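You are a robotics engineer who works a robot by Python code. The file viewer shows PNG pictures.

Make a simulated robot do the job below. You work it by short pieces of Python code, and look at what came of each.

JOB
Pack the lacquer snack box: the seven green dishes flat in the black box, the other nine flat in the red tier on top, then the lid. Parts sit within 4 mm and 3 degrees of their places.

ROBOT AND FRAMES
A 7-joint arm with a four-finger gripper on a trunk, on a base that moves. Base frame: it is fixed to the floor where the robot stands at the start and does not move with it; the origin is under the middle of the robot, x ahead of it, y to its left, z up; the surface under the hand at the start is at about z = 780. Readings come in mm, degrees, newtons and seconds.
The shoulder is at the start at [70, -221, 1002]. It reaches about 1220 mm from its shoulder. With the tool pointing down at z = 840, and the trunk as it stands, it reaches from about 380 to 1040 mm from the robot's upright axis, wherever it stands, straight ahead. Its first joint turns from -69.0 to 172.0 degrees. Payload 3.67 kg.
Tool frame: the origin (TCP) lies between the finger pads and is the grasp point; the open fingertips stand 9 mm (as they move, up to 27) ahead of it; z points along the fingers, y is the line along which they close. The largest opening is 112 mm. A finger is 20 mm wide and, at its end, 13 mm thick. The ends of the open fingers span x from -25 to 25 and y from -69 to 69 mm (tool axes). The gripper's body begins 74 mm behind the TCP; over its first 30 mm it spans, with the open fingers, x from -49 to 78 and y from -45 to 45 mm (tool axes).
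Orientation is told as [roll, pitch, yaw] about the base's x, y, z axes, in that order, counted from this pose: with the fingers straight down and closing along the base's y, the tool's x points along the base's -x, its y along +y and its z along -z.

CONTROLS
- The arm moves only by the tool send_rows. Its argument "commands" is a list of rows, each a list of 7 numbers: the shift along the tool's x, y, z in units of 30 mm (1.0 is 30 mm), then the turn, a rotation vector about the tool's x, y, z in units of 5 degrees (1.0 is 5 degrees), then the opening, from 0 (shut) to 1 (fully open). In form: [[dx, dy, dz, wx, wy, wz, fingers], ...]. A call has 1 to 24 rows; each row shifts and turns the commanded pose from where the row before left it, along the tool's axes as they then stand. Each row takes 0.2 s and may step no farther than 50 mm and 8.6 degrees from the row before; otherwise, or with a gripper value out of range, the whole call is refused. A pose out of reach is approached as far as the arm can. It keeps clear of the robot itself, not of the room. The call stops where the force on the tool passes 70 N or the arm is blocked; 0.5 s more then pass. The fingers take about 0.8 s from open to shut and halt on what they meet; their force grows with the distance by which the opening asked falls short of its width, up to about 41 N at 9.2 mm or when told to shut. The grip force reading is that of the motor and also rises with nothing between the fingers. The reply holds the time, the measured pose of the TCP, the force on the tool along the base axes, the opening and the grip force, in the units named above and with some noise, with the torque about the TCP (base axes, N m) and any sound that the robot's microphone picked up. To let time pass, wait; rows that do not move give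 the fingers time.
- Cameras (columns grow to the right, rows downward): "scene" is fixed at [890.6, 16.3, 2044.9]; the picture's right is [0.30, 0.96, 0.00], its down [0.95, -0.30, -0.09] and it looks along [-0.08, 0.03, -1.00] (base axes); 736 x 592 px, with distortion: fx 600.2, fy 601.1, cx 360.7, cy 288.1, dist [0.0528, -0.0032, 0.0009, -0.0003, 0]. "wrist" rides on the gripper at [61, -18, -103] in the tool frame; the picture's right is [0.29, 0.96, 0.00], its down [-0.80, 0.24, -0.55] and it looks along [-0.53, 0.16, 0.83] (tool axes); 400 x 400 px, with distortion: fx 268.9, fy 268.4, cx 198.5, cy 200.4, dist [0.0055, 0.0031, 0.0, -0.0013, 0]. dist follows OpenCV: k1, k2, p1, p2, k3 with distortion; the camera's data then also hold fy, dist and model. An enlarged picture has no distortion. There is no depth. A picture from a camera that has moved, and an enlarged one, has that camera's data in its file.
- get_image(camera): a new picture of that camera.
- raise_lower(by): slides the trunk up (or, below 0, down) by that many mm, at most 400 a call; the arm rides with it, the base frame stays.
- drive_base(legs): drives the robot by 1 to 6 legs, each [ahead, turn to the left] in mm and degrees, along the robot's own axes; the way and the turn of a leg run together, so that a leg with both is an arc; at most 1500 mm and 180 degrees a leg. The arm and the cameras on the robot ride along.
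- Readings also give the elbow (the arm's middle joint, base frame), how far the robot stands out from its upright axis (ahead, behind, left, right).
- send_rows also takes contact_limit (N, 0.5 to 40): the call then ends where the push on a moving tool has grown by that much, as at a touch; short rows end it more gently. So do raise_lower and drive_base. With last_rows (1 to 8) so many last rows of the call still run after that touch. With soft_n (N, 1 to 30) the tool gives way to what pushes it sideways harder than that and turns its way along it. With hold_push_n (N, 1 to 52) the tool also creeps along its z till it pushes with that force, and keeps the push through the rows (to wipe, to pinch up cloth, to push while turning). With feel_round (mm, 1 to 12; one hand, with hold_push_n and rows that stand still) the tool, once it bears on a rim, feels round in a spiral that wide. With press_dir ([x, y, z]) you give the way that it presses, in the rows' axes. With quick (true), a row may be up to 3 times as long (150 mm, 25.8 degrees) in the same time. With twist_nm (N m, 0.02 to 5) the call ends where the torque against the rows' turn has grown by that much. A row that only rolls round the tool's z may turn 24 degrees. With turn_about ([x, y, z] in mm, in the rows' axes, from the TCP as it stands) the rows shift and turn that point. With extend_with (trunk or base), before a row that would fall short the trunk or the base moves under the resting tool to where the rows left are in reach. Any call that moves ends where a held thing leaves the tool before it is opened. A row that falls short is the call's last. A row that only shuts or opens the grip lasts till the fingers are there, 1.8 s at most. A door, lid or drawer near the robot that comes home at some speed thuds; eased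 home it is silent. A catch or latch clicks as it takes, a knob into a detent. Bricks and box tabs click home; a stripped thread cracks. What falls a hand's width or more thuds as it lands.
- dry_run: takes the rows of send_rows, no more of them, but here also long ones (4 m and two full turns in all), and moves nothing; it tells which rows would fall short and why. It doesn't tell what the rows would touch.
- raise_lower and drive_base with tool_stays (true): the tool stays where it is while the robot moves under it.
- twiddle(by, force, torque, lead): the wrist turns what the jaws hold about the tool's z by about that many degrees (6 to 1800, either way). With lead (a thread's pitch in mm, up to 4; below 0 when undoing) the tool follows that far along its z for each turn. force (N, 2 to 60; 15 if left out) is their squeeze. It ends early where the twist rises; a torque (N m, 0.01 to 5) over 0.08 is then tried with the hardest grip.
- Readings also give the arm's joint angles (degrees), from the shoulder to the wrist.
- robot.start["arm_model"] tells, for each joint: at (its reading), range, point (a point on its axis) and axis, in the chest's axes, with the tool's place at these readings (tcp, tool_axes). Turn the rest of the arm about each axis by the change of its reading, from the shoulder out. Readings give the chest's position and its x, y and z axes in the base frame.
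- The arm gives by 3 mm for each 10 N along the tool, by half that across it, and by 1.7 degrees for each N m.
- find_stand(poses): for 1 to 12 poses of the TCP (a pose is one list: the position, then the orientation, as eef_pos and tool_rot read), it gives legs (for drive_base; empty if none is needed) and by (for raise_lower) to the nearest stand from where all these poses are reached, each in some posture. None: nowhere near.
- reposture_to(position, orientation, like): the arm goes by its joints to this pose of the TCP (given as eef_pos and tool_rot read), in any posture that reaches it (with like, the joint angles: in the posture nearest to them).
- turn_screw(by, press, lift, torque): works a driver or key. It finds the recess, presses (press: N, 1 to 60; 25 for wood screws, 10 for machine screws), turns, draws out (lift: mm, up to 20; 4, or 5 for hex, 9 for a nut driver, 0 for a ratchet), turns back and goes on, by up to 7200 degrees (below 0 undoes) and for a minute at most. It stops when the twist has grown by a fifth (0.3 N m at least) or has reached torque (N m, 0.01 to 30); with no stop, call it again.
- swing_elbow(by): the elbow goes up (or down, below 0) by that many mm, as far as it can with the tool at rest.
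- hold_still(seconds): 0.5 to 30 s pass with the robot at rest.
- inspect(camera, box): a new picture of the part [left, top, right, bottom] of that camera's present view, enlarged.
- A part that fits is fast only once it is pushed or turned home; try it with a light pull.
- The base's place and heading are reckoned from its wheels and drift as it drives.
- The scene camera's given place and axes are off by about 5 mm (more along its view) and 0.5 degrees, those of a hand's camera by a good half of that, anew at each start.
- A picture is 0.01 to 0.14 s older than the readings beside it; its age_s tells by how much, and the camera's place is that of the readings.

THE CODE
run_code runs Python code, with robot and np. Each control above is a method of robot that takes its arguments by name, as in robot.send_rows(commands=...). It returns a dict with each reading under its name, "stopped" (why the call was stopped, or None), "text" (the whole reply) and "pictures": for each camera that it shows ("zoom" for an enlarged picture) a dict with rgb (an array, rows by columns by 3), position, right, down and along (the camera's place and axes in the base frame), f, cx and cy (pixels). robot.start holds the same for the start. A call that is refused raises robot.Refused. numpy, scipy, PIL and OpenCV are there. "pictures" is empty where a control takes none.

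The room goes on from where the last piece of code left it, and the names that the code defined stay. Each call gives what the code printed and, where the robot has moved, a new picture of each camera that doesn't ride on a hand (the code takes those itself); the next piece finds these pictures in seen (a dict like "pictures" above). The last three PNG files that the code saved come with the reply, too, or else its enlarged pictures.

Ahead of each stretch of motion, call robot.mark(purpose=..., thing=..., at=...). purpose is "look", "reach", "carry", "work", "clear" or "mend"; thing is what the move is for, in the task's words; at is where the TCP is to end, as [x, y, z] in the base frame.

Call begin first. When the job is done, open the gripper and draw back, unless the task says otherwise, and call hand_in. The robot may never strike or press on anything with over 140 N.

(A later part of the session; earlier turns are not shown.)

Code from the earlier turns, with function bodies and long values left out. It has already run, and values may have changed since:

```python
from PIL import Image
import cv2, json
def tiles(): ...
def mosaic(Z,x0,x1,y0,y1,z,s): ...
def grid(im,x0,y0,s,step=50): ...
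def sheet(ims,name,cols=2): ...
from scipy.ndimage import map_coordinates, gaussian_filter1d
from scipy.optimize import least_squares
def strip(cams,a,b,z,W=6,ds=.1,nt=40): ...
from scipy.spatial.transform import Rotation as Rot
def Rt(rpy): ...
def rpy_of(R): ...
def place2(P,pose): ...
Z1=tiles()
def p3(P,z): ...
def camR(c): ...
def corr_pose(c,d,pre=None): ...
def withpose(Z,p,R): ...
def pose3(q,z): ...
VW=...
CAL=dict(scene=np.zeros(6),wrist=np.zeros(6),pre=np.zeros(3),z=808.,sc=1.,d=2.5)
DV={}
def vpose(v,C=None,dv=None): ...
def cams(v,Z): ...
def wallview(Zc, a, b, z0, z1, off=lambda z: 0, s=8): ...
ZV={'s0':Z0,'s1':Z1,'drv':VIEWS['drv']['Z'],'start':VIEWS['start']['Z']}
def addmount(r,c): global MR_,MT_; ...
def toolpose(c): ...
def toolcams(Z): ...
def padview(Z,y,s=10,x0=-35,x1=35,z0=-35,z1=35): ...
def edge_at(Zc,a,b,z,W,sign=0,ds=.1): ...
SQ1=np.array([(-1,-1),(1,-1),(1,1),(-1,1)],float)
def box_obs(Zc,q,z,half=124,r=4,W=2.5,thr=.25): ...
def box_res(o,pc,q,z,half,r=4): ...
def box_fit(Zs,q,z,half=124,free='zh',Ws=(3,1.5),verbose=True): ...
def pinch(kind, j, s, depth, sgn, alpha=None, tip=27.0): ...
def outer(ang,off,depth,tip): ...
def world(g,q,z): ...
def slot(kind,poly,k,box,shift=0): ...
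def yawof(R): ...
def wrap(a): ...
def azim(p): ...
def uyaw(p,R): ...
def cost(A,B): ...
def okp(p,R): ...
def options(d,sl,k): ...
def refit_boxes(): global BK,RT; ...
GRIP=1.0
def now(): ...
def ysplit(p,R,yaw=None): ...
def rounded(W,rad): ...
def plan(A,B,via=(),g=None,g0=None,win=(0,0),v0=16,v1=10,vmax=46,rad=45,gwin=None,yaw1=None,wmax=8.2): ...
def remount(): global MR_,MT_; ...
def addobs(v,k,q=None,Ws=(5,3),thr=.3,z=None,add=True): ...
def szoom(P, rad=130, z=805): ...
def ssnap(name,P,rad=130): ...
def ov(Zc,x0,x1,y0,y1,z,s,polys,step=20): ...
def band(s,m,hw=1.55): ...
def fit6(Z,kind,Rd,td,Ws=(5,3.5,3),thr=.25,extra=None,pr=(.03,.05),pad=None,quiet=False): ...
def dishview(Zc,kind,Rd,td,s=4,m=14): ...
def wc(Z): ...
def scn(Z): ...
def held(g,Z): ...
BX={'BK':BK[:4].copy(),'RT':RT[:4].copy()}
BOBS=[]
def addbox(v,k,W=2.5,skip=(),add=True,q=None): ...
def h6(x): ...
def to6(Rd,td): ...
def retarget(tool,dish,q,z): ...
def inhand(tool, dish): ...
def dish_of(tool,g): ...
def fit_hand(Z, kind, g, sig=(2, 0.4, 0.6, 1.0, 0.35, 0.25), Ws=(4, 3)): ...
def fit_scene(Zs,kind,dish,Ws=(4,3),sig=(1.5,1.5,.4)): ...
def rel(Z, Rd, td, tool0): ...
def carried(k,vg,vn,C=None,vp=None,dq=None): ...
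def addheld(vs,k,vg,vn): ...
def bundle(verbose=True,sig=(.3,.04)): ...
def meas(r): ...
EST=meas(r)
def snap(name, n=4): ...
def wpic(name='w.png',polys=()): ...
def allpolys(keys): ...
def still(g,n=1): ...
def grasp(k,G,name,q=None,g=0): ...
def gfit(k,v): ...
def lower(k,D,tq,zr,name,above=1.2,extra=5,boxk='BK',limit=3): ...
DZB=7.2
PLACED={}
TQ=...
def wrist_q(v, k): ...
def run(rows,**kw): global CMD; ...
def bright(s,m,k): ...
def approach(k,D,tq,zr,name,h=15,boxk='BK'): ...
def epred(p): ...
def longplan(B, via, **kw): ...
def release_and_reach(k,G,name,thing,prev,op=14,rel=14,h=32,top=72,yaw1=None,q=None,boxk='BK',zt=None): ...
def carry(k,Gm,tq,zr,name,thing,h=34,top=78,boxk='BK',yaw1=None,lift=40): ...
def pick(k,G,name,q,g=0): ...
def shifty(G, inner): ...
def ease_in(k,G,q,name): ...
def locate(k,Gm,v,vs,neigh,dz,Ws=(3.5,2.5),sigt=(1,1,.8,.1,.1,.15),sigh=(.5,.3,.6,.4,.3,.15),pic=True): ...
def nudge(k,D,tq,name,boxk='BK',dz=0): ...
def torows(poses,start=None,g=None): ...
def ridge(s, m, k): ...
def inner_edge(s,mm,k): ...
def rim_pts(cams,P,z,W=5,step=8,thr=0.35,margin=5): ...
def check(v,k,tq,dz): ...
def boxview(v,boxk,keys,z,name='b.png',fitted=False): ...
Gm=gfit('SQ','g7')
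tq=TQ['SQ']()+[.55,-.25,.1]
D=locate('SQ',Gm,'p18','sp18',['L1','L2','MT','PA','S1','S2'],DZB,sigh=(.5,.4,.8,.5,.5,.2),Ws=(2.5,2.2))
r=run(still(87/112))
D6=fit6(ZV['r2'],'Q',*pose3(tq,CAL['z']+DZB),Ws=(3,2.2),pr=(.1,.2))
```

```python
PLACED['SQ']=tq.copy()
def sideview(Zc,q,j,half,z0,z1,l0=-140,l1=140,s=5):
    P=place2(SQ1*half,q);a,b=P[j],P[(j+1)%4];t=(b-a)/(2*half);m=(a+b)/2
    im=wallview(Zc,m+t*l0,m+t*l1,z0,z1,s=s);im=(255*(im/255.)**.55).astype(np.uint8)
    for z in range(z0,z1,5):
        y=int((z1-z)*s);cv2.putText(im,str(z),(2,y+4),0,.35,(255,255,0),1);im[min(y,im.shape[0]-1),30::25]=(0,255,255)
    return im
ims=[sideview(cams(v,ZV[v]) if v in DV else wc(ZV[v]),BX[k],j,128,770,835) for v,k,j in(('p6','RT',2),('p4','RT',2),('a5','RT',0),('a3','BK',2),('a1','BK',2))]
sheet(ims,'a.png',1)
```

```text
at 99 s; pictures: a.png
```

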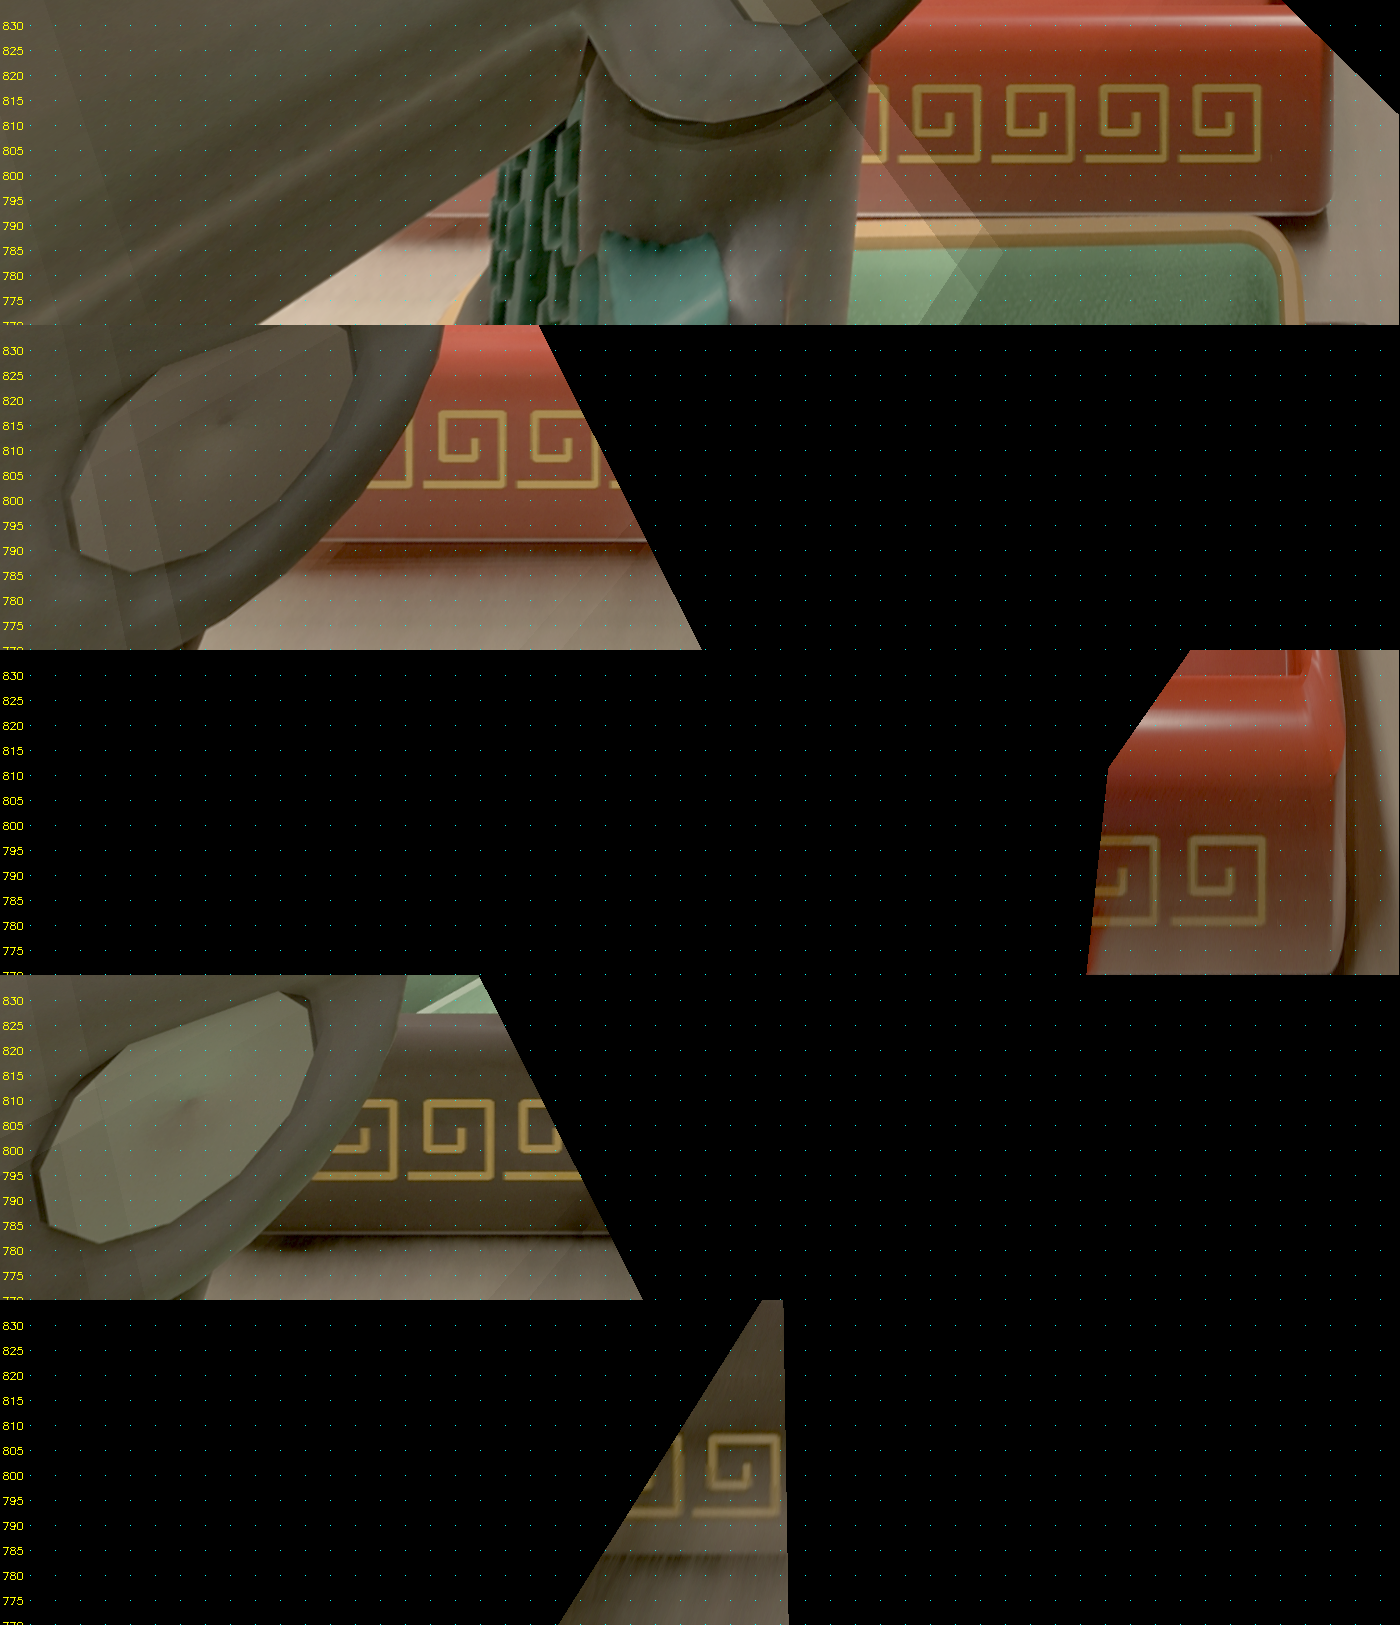

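```python
Z3=tiles();ZV['s5']=Z3;VW['s5']=dict(cam='scene',c=Z3[0])
print(BX['RT'])
print(box_fit([cams('s5',Z3)],BX['RT'][:3],BX['RT'][3],free='',Ws=(7,3,1.5)).round(2))
print(box_fit([cams('s1',Z1)],BX['RT'][:3],BX['RT'][3],free='',Ws=(7,3,1.5)).round(2))
for k in('B1','B2','B3','B4','W1','W2','W3','W4','OC'): addobs('s5',k,thr=.2,add=False)
pl=[place2(SQ1*128,BX['RT'])]
sheet([ov(cams(v,ZV[v]),550,850,-310,10,BX['RT'][3],2.8,pl) for v in('s1','s5')],'a.png')
```

```text
[ 696.86384848 -155.54569643   -1.95797777  823.30508042]
[(0, 15, 0.15), (1, 15, 0.09), (2, 15, 0.62), (3, 15, 0.06)]
[ 696.86 -155.47   -1.98  823.31  124.01]
[(0, 15, 0.15), (1, 15, 0.09), (2, 15, 0.64), (3, 15, 0.06)]
[ 696.86 -155.48   -1.98  823.31  124.01]
s5 B1 [ 633.62 -517.42  -91.11] d [0.03 0.   0.03] n [11  7  2 12] e 0.03
s5 B2 [ 734.23 -364.2    89.57] d [0.17 0.03 0.01] n [10  7  2 12] e 0.05
s5 B3 [ 894.8  -509.25  -68.32] d [-0.01  0.08  0.02] n [11  7  2 12] e 0.03
s5 B4 [1099.41 -311.28    6.44] d [-0.04  0.04  0.03] n [11  7  2 12] e 0.05
s5 W1 [ 600.06 -385.26  -91.96] d [-0.    0.08 -0.08] n [ 6  1  7 11] e 0.06
s5 W2 [ 966.16 -228.76 -177.89] d [-0.1  -0.    0.05] n [12  2  7 11] e 0.01
s5 W3 [947.8  359.29  79.06] d [-0.02 -0.05 -0.02] n [12  2  7 11] e 0.06
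s5 W4 [1085.99  287.98  -25.65] d [-0.03  0.01  0.  ] n [12  2  7 11] e 0.05
s5 OC [ 739.35 -479.48 -115.99] d [ 0.05  0.04 -0.1 ] n [1 3 3 3 3 3 3 3] e 0.05
at 99 s; pictures: a.png
```

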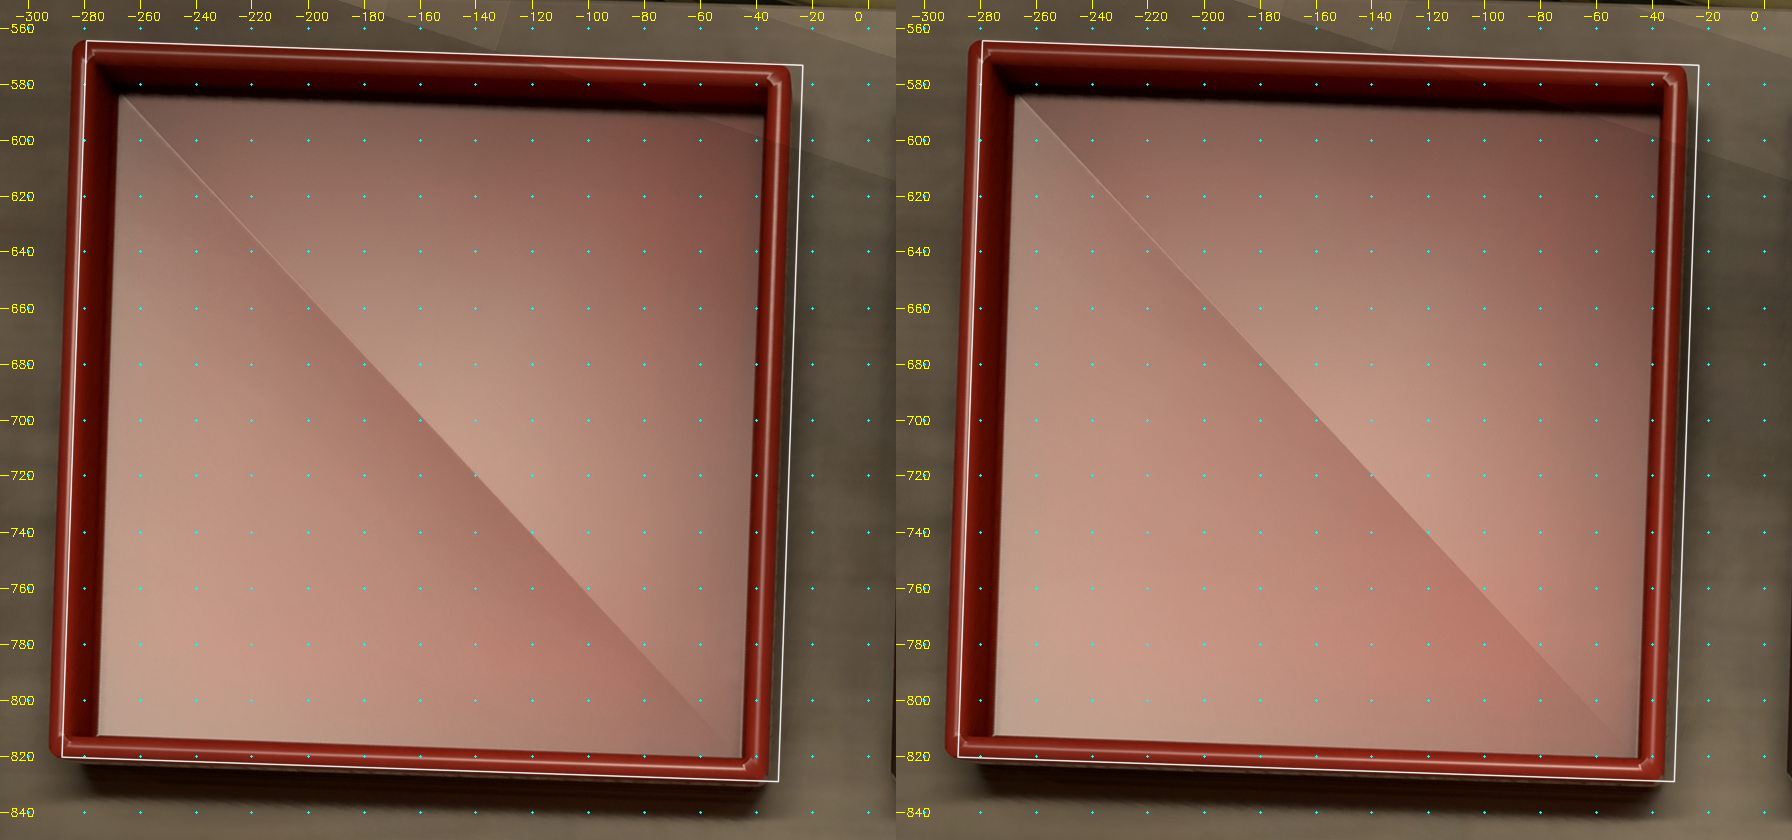

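```python
def red_edge(Zc,a,b,z,W,sign,ds=.1):
    s,I=strip(Zc,a,b,z,W=W+2,nt=20,ds=ds)
    if np.isnan(I).any():return None
    m=I.mean(0);A=(m[:,0]-m[:,1])/(m[:,0]+m[:,1]+20)
    if sign<0: A=A[::-1]
    # from the far side of the silhouette toward the red body
    lo=np.median(A[-10:]);hi=np.percentile(A[:int(len(A)/2)+10],85)
    if hi-lo<.14:return None
    lv=(hi+lo)/2;i=len(A)-1
    while i>0 and A[i]<lv:i-=1
    if i>=len(A)-12 or i<3:return None
    o=s[i]+ds*(A[i]-lv)/(A[i]-A[i+1]+1e-9);return o*sign,1.
def tube_obs(Z,p,R,Rd,td,W=2.5,red=True,half=124,r=4):
    Zc=withpose(Z,Rd.T@(p-td),Rd.T@R);pc=Zc[0]['position'];P=SQ1*half;out=[]
    for j in range(4):
        a,b=P[j],P[(j+1)%4];t=(b-a)/(2*half);n=np.array([t[1],-t[0]]);tan=(a-pc[:2])@n/pc[2];sg=1 if tan>0 else -1
        if abs(tan)<.008 or abs(tan)>2.2:continue
        off=sg*r*np.hypot(1,tan)
        for l in np.arange(12,2*half-24,14):
            e=(red_edge if red else edge_at)(Zc,a+t*l+n*off,a+t*(l+14)+n*off,0,W*np.hypot(1,tan),sg)
            if e and e[1]>.25:
                X=np.r_[a+t*(l+7)+n*(off+e[0]),0]-pc;out.append((j,sg,*(X/np.linalg.norm(X))@(Rd.T@R)))
    return np.array(out).reshape(-1,5)
def tube_res(o,p,R,Rd,td):
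    return box_res(np.c_[o[:,:2],o[:,2:]@(Rd.T@R).T],Rd.T@(p-td),np.zeros(3),0,124)
def fit_tier(views,Rd,td,sig=(3,3,3,1,1,1),Ws=(3,1.5),pivot=None):
    c=td if pivot is None else pivot;x=np.zeros(6)
    def un(x):
        D=Rot.from_rotvec(np.radians(x[3:])).as_matrix();return D@Rd,c+D@(td-c)+x[:3]
    for W in Ws:
        O=[(tube_obs(Z,p,R,*un(x),W=W),p,R) for Z,p,R in views];O=[o for o in O if len(o[0])]
        def f(x):
            r=np.concatenate([tube_res(o,p,R,*un(x)) for o,p,R in O])/(.15*W);return np.r_[np.sign(r)*np.sqrt(2*np.log1p(r*r/2))*.6,x/sig]
        x=least_squares(f,x).x
    for o,p,R in O:
        r=tube_res(o,p,R,*un(x));print('   ',[(j,int((o[:,0]==j).sum()),np.round(np.percentile(r[o[:,0]==j],[15,50,85]),2).tolist()) for j in range(4) if (o[:,0]==j).any()])
    print('  tier',to6(*un(x)).round(2));return un(x)
def V(v): return (ZV[v],*vpose(v))
T=fit_tier([V('s5')],*pose3(BX['RT'][:3]+[0,-4.5,0],BX['RT'][3]),sig=(3,3,3,.01,.01,1))
T=fit_tier([V('s5'),V('start')],*T,sig=(3,3,3,.01,.01,1))
t6=to6(*T);BX['RT']=np.array([t6[0],t6[1],t6[5],t6[2]])
BOBS=[o for o in BOBS if o[1]!='RT']
for v in('s5','start'): BOBS.append((v,'RT',tube_obs(*V(v),*T,W=1.5)))
bundle(False)
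Image.fromarray(ov(cams('s5',Z3),550,850,-310,10,BX['RT'][3],3.6,[place2(SQ1*128,BX['RT']),place2(SQ1*120,BX['RT'])])).save('a.png')
```

```text
[(0, 16, [-0.19, -0.16, -0.14]), (1, 16, [0.12, 0.16, 0.18]), (2, 16, [-0.17, -0.16, -0.14]), (3, 16, [0.14, 0.16, 0.18])]
  tier [ 696.69 -160.55  822.94    0.      0.     -1.99]
    [(0, 16, [-0.12, -0.09, -0.08]), (1, 16, [0.11, 0.17, 0.18]), (2, 16, [-0.32, -0.31, -0.3]), (3, 16, [0.06, 0.07, 0.08])]
    [(0, 16, [-0.08, -0.04, 0.1]), (1, 16, [-0.08, -0.07, -0.06]), (2, 10, [0.27, 0.35, 0.39])]
  tier [ 696.72 -160.38  823.37    0.      0.     -1.98]
{'scene': [-16.03, 2.38, 0.8, -0.23, 0.12, 0.8], 'wrist': [-1.86, -1.32, -2.28, 0.2, -0.16, 0.19], 'pre': [-0.99, 2.0, -1.01], 'z': 805.28} cam in tool [  61.95  -20.76 -104.27] {'BK': [704.18, 140.46, -1.6, 820.8], 'RT': [696.62, -160.31, -1.97, 823.12]}
at 99 s; pictures: a.png
```

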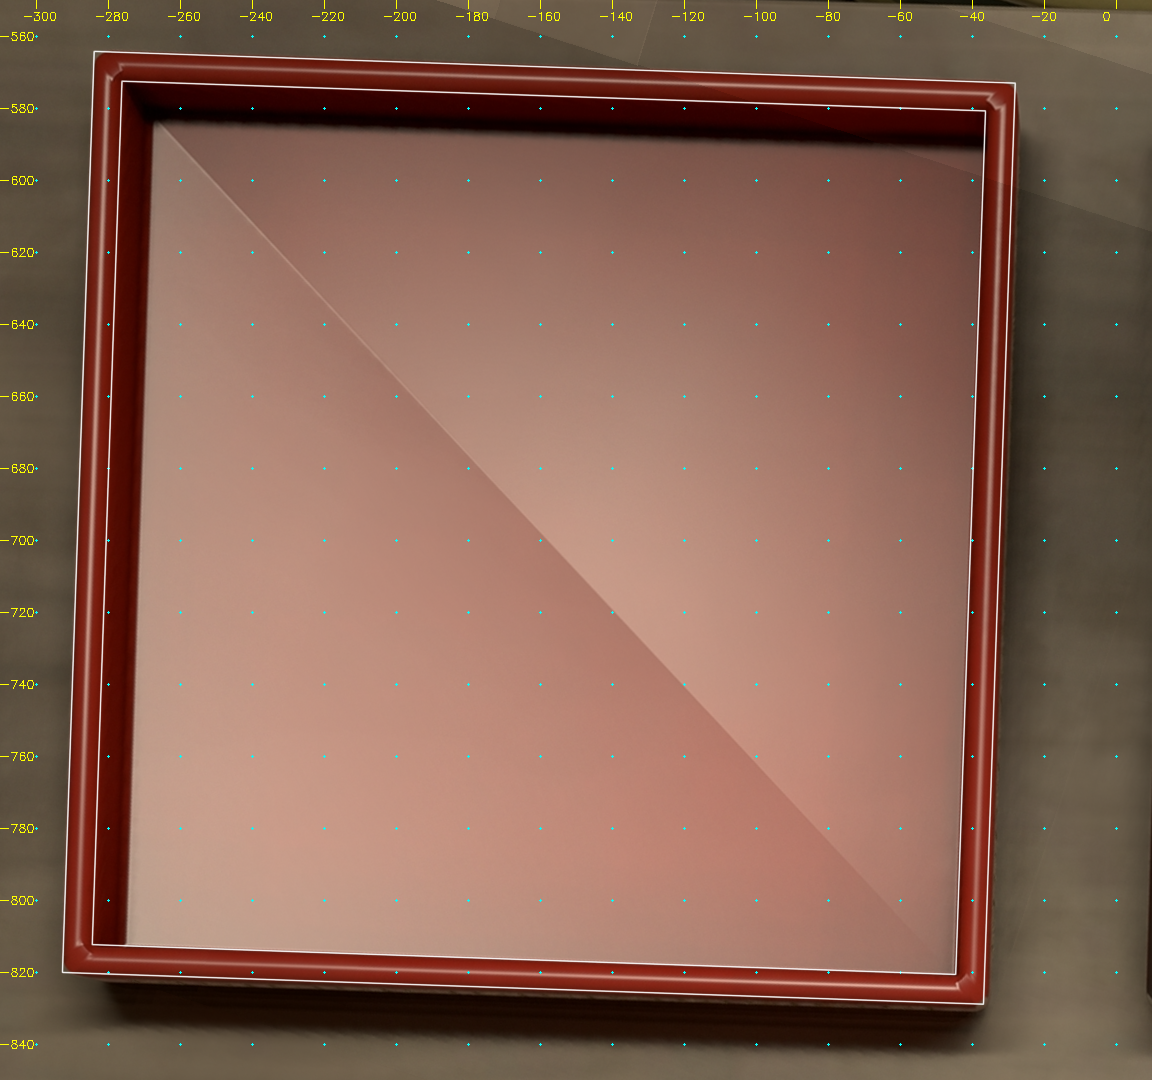

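```python
GT=(np.array([0,124.,2.0]),Rt([0,0,0]))
def tworld(g,q): return world(g,q[:3],q[3])
A=tworld(GT,BX['RT']);pre=(A[0]+[0,0,42],A[1]);print(A[0])
robot.mark(purpose='reach',thing='red tier',at=A[0].round().tolist())
r=run(longplan(pre,[EST[0]+[0,0,58],np.r_[pre[0][:2],893]],g=22/112,win=(30,20),gwin=28,v0=10,v1=8,rad=30)+still(22/112,2))
snap('a11');ssnap('sa11',BX['BK'],175)
for k in('L1','L2','MT','PA','S1','S2','SQ'):check('sa11',k,TQ[k](),DZB)
addbox('sa11','BK',skip=(0,),add=False)
boxview('sa11','BK',['L1','L2','MT','PA','S1','S2','SQ'],CAL['z']+DZB)
wpic('w.png',[p3(place2(SQ1*124,BX[k]),BX[k][3]) for k in BX])
Tw=fit_tier([(ZV['a11'],*corr_pose(ZV['a11'][0],CAL['wrist']))],*pose3(BX['RT'][:3],BX['RT'][3]),sig=(2,2,.7,.01,.01,.2))
```

```text
[700.89105612 -36.38381745 825.1194675 ]
{'stopped': None, 'time': 101.7, 'eef_pos': [699.7, -37.6, 867.6], 'tool_rot': [-0.1, -0.1, -1.9], 'force': [-0.3, 0.3, -0.5], 'torque': [0.0, -0.01, 0.02], 'width': 21.5, 'grip_force': 0.2, 'joint angles': [166.2, 5.4, -31.1, 137.6, 5.3, -27.9, 4.9]}
  tool [698.84 -37.16 868.73] [-0.12 -0.08 -1.92]
  innov [-0.43 -0.29  0.34] [-0.01  0.05  0.08] EST [699.37 -37.31 868.09] [-0.11 -0.1  -1.93] []
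  meas-chain [ 2.89 -0.51  0.5  -0.12  0.01 -0.19]
    L1 off its place by [0.7  0.07 0.3 ] [24 17 17] 0.12
    L2 off its place by [ 0.62 -0.02 -0.09] [24 17 17] 0.18
    MT off its place by [-0.68  0.33  0.01] [16 11 11] 0.1
    PA off its place by [ 0.09 -1.01  1.46] [11  7 11  7] 0.2
    S1 off its place by [ 0.18 -0.71  1.51] [9 6 6] 0.11
    S2 off its place by [ 0.22 -0.52 -0.93] [9 6 6] 0.1
    SQ off its place by [-0.36  0.07  0.1 ] [8 8 8 8] 0.11
sa11 BK [(1, 15, [-0.93, -0.77, -0.69]), (2, 15, [-0.01, 0.0, 0.02]), (3, 15, [0.1, 0.12, 0.13])]
    [(1, 3, [-0.08, -0.07, 0.09]), (2, 13, [-0.27, 0.06, 0.15])]
  tier [ 696.15 -160.36  823.05    0.      0.     -2.06]
at 102 s; pictures: scene, b.png, w.png
```

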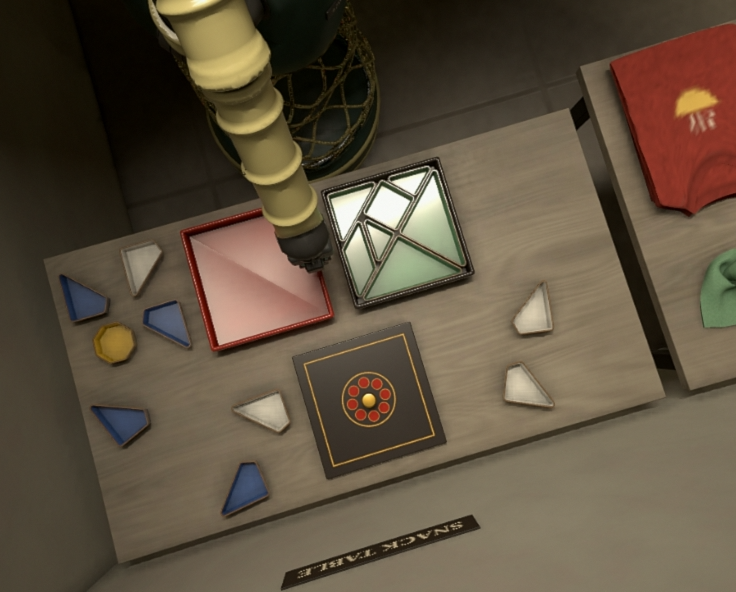

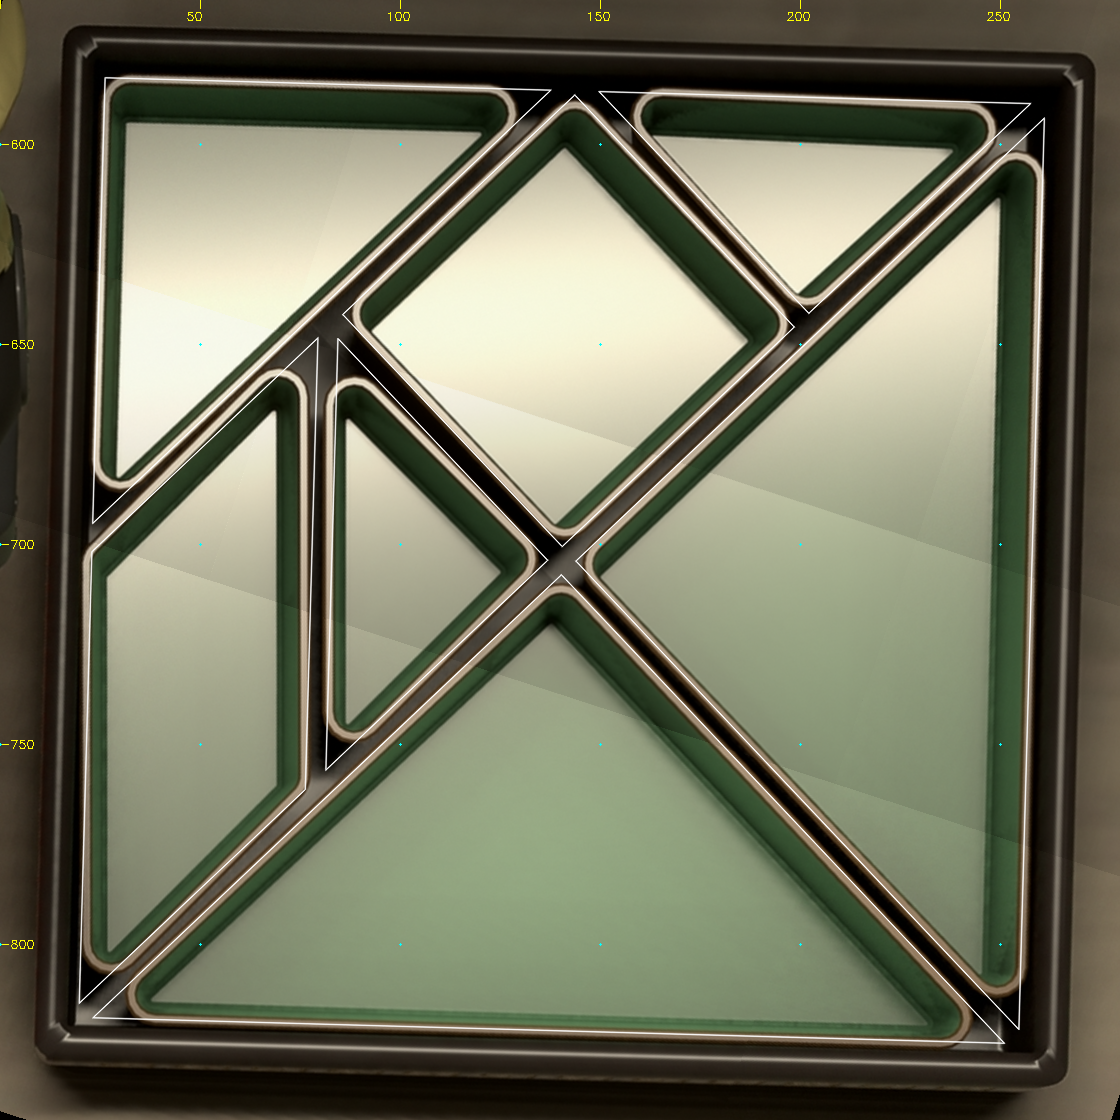

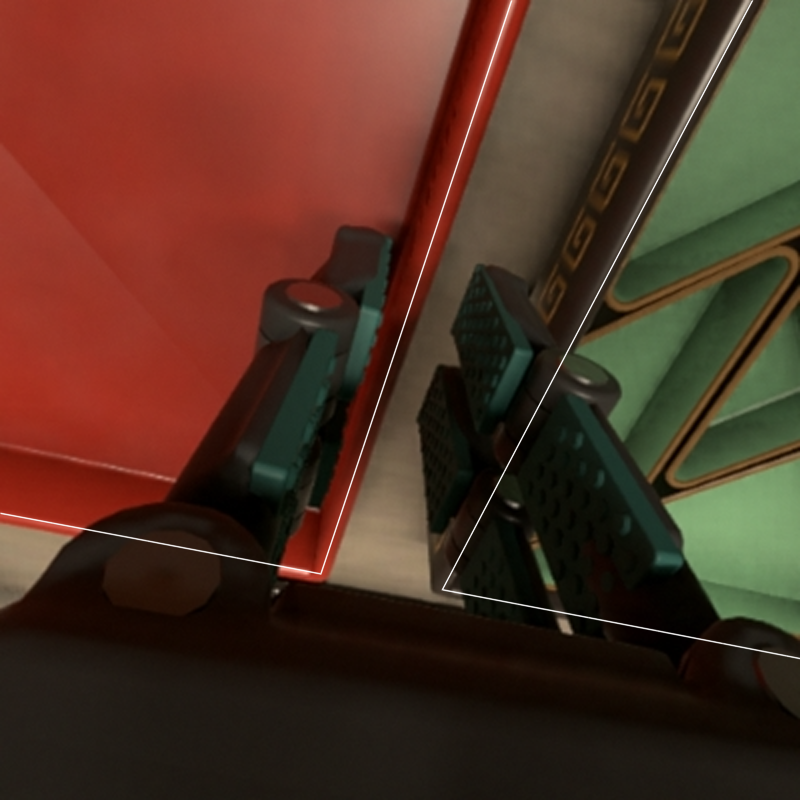

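```python
t6=to6(*Tw);A=tworld(GT,[t6[0],t6[1],(t6[5]+BX['RT'][2])/2,BX['RT'][3]])
r=run(plan(EST,A,via=[A[0]+[0,0,28]],win=(0,25),v0=12,v1=6,rad=8)+still(GRIP)+still(0,2))
snap('g8');ssnap('sg8',BX['RT'],175)
T0=fit_tier([V('sg8')],*pose3(BX['RT'][:3],BX['RT'][3]),sig=(2,2,.3,.01,.01,.5))
GTm=inhand(EST,T0);print(GTm[0].round(2))
assert 5<r['width']<11
robot.mark(purpose='carry',thing='red tier',at=[708,264,867])
r=run(plan(EST,(EST[0]+[0,0,22],EST[1]),v0=5,v1=5,vmax=9)+still(0,2))
snap('t1');ssnap('st1',BX['RT'],175)
T1=dish_of(EST,GTm);print(to6(*T1).round(2))
T1=fit_tier([V('st1'),V('t1')],*T1,sig=(1,1,1,3,1,.5),pivot=EST[0],Ws=(4,2,1.5))
wpic('w.png',[p3(SQ1*124,0)@T1[0].T+T1[1]])
```

```text
{'stopped': None, 'time': 103.6, 'eef_pos': [700.5, -35.0, 822.7], 'tool_rot': [-0.1, 0.0, -1.9], 'force': [0.6, -0.4, 0.2], 'torque': [0.02, -0.14, 0.02], 'width': 8.0, 'grip_force': 40.6, 'joint angles': [161.4, 8.4, -29.9, 138.2, 5.7, -21.8, 4.8]}
  tool [701.9  -35.08 824.04] [-0.2  -0.1  -2.01]
  innov [ 0.69  1.4  -1.75] [-0.15 -0.05  0.06] EST [700.89 -35.67 824.16] [-0.08 -0.03 -1.98] []
  meas-chain [ 3.69  0.87 -1.34 -0.26 -0.04 -0.14]
    [(0, 16, [-0.08, -0.05, -0.03]), (1, 16, [-0.0, 0.09, 0.13]), (2, 5, [-0.46, -0.29, -0.27]), (3, 12, [0.04, 0.1, 0.2])]
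  tier [ 696.71 -159.36  823.16    0.      0.     -2.01]
[ -0.15 123.76   1.  ]
{'stopped': None, 'time': 105.0, 'eef_pos': [701.0, -35.3, 846.5], 'tool_rot': [0.2, 0.1, -1.9], 'force': [0.2, 0.6, -4.2], 'torque': [0.55, -0.03, 0.04], 'width': 8.0, 'grip_force': 40.7, 'joint angles': [164.1, 7.1, -30.6, 137.9, 5.6, -24.9, 4.8]}
  tool [701.76 -34.3  846.95] [ 0.28  0.03 -1.9 ]
  innov [0.49 0.87 0.56] [0.32 0.08 0.08] EST [701.12 -35.26 846.43] [ 0.07  0.02 -1.95] []
  meas-chain [ 3.86  1.18  0.02  0.13  0.06 -0.09]
[ 697.03 -158.95  845.1     0.15    0.04   -1.97]
    [(0, 16, [-0.19, 0.11, 0.32]), (1, 16, [-0.06, -0.0, 0.01]), (2, 5, [-0.07, 0.13, 0.15]), (3, 12, [-0.16, -0.04, 0.11])]
    [(1, 3, [-0.39, -0.27, -0.12]), (2, 11, [-0.16, 0.05, 0.23])]
  tier [ 695.98 -159.54  841.49    1.33    0.56   -1.99]
at 105 s; pictures: scene, w.png
```

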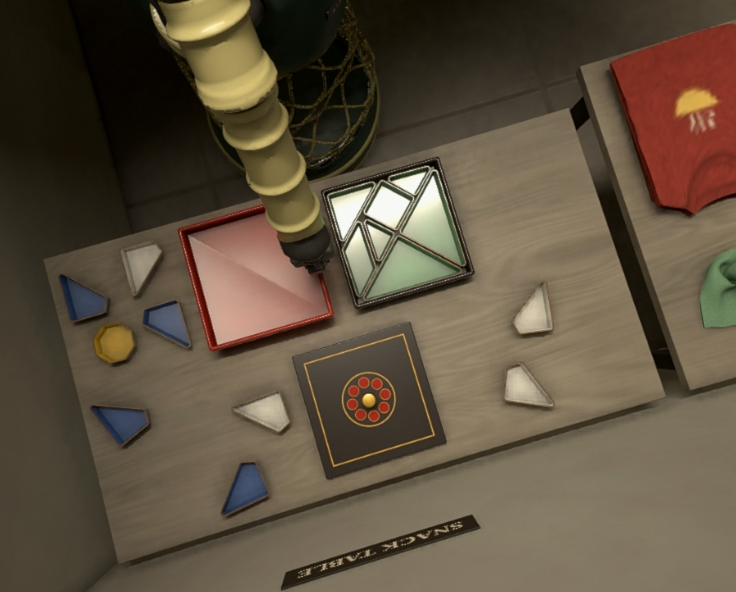

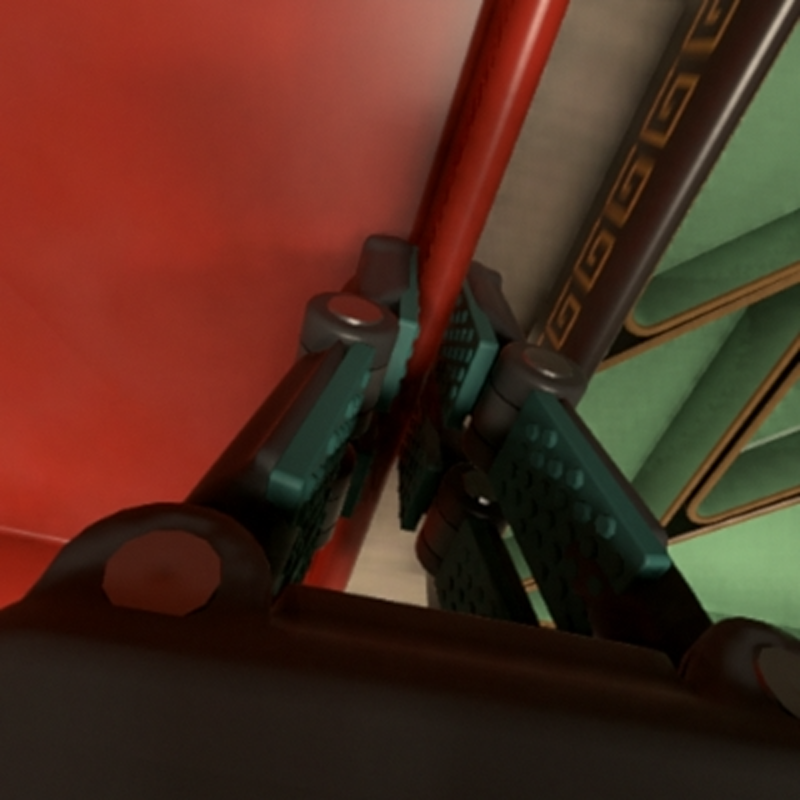

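```python
def tierview(v,T,z,x0,x1,y0,y1,s=4):
    Zc=wc(ZV[v]);Zl=withpose(Zc,T[0].T@(Zc[0]['position']-T[1]),T[0].T@camR(Zc[0]));return grid(mosaic(Zl,x0,x1,y0,y1,z,s),x0,y0,s,10)
def floorline(v,T):
    Zc=wc(ZV[v]);Zl=withpose(Zc,T[0].T@(Zc[0]['position']-T[1]),T[0].T@camR(Zc[0]));out=[]
    for y in range(-60,60,10):
        s,I=strip(Zl,np.array([118.,y]),np.array([118.,y+10]),-33,W=9)
        if np.isnan(I).any():continue
        g=gaussian_filter1d(I.mean(0)[:,1],2);i=np.argmax(g-gaussian_filter1d(g,15));out.append((y+5,round(118+s[i],2),round(g[i])))
    return out
Ts={v:dish_of(toolpose(ZV[v][0]),GTm) for v in('g8','t1')}
for v in Ts: print(v,floorline(v,Ts[v]))
sheet([tierview(v,Ts[v],-33,60,160,-70,150) for v in Ts],'a.png',1)
```

```text
g8 [(15, np.float64(122.8), 69), (25, np.float64(122.8), 64), (35, np.float64(109.0), 25), (45, np.float64(116.2), 18), (55, np.float64(114.6), 18)]
t1 [(15, np.float64(119.6), 58), (25, np.float64(119.9), 66), (35, np.float64(109.0), 25), (45, np.float64(113.3), 16), (55, np.float64(114.5), 17)]
at 105 s; pictures: a.png
```

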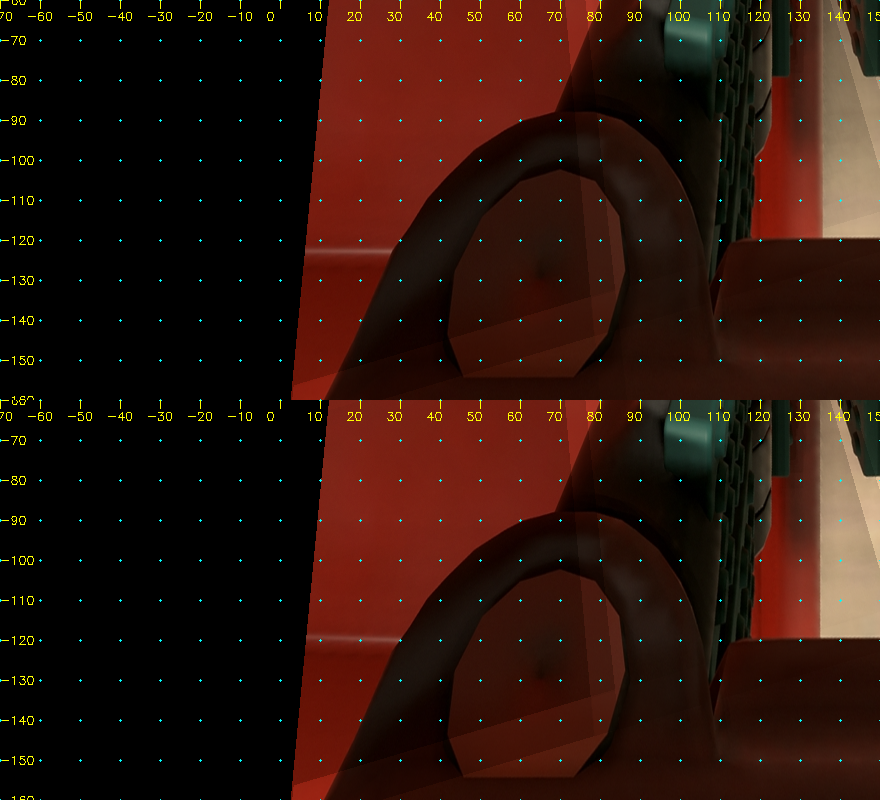

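```python
def drooped(g,ang):
    D=Rot.from_euler('x',ang,degrees=True).as_matrix();c=np.array([0,124.,-12])  # tier turns about the pinch
    return D.T@(g[0]-c)+c,D.T@g[1]
GT1=drooped(GTm,1.3)
T1=dish_of(EST,GT1);print(to6(*T1).round(2))
fit_tier([V('st1')],*T1,sig=(1,1,.5,.1,.1,.3),Ws=(2,1.5))
B=world(GT1,BX['BK'][:3],864.6);pre=(B[0]+[0,0,13],B[1]);print(B[0],rpy_of(B[1]))
robot.mark(purpose='carry',thing='red tier',at=B[0].round().tolist())
zt=B[0][2]+32
r=run(longplan(pre,[np.r_[EST[0][:2],zt],np.r_[B[0][:2],zt]],win=(5,200),v0=9,v1=5,vmax=32,rad=20)+still(0,3))
snap('t2');ssnap('st2',BX['BK'],185)
T2=dish_of(EST,GT1);print(to6(*T2).round(2),floorline('t2',dish_of(EST,GTm))[:2])
T2=fit_tier([V('st2')],*T2,sig=(2,2,.7,.15,.15,.4),Ws=(3,2,1.5));print(BX['BK'])
wpic('w.png',[p3(SQ1*124,0)@T2[0].T+T2[1],p3(place2(SQ1*124,BX['BK']),BX['BK'][3])])
```

```text
[ 697.02 -159.18  842.29    1.45   -0.01   -1.97]
    [(0, 16, [-0.07, 0.03, 0.09]), (1, 16, [0.01, 0.04, 0.05]), (2, 5, [-0.11, 0.11, 0.12]), (3, 12, [-0.02, 0.06, 0.17])]
  tier [ 696.07 -159.41  842.64    1.44    0.01   -1.99]
[707.48876196 264.46793635 865.60491493] [-1.37955883 -0.02721905 -1.57763219]
{'stopped': None, 'time': 108.5, 'eef_pos': [707.7, 265.4, 878.5], 'tool_rot': [-1.3, 0.0, -1.6], 'force': [0.3, -0.2, -4.2], 'torque': [0.53, 0.03, 0.0], 'width': 8.0, 'grip_force': 40.3, 'joint angles': [155.6, -12.0, -6.3, 119.1, 19.8, -39.8, 24.2]}
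  tool [705.79 266.57 878.42] [-1.3   0.08 -1.52]
  innov [-0.6   1.11 -0.05] [ 0.09  0.05 -0.08] EST [706.88 265.73 878.47] [-1.33  0.02 -1.53] []
  meas-chain [ 3.71  1.85 -0.57  0.04  0.07 -0.21]
[703.66 141.72 877.35   0.06   0.05  -1.56] [(15, np.float64(119.6), 80), (25, np.float64(120.0), 90)]
    [(0, 16, [-0.09, -0.04, -0.0]), (1, 16, [0.12, 0.14, 0.15]), (2, 8, [-1.14, -1.05, -0.93]), (3, 16, [0.13, 0.15, 0.17])]
  tier [703.22 141.6  878.23  -0.     0.27  -1.5 ]
[704.17898107 140.4592368   -1.59982446 820.79905673]
at 109 s; pictures: scene, w.png
```

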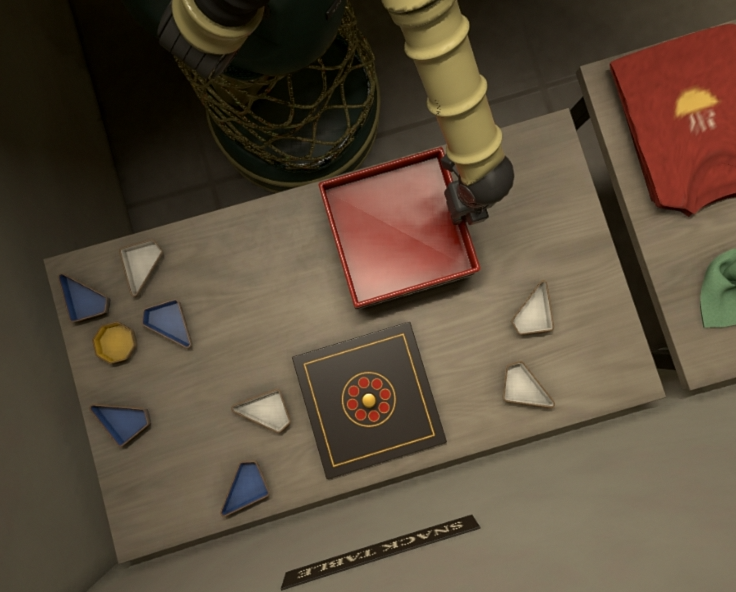

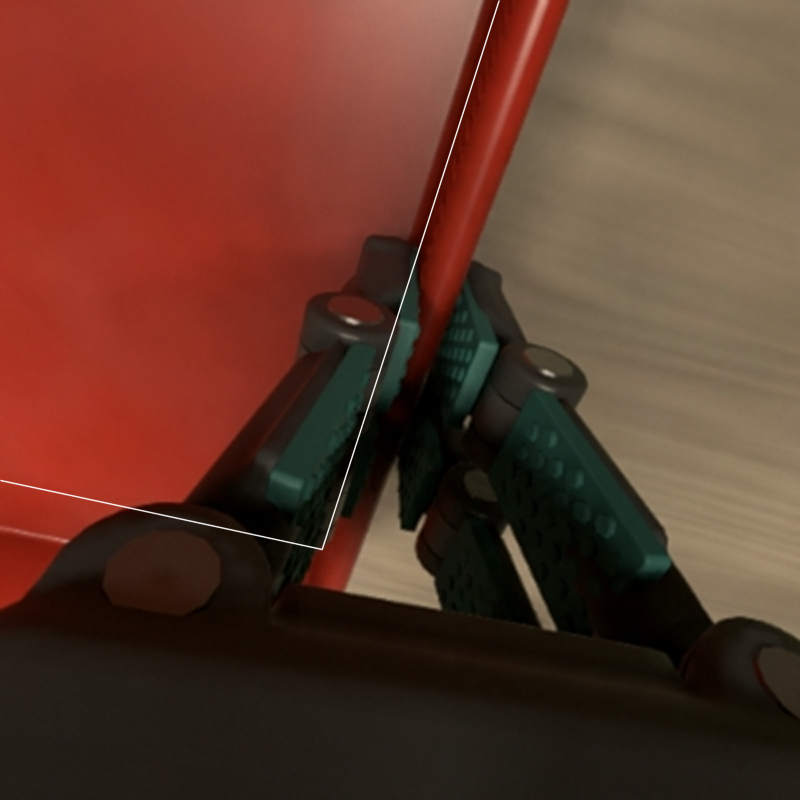

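```python
t6=to6(*T2);pl=[place2(SQ1*h_,[t6[0],t6[1],t6[5]]) for h_ in(120,128)]
Zc=cams('st2',ZV['st2'])
sheet([ov(Zc,x0,x0+60,y0,y0+60,t6[2],12,pl,step=10) for x0,y0 in((565,0),(570,220),(785,-5),(790,215))],'a.png')
```

```text
at 109 s; pictures: a.png
```

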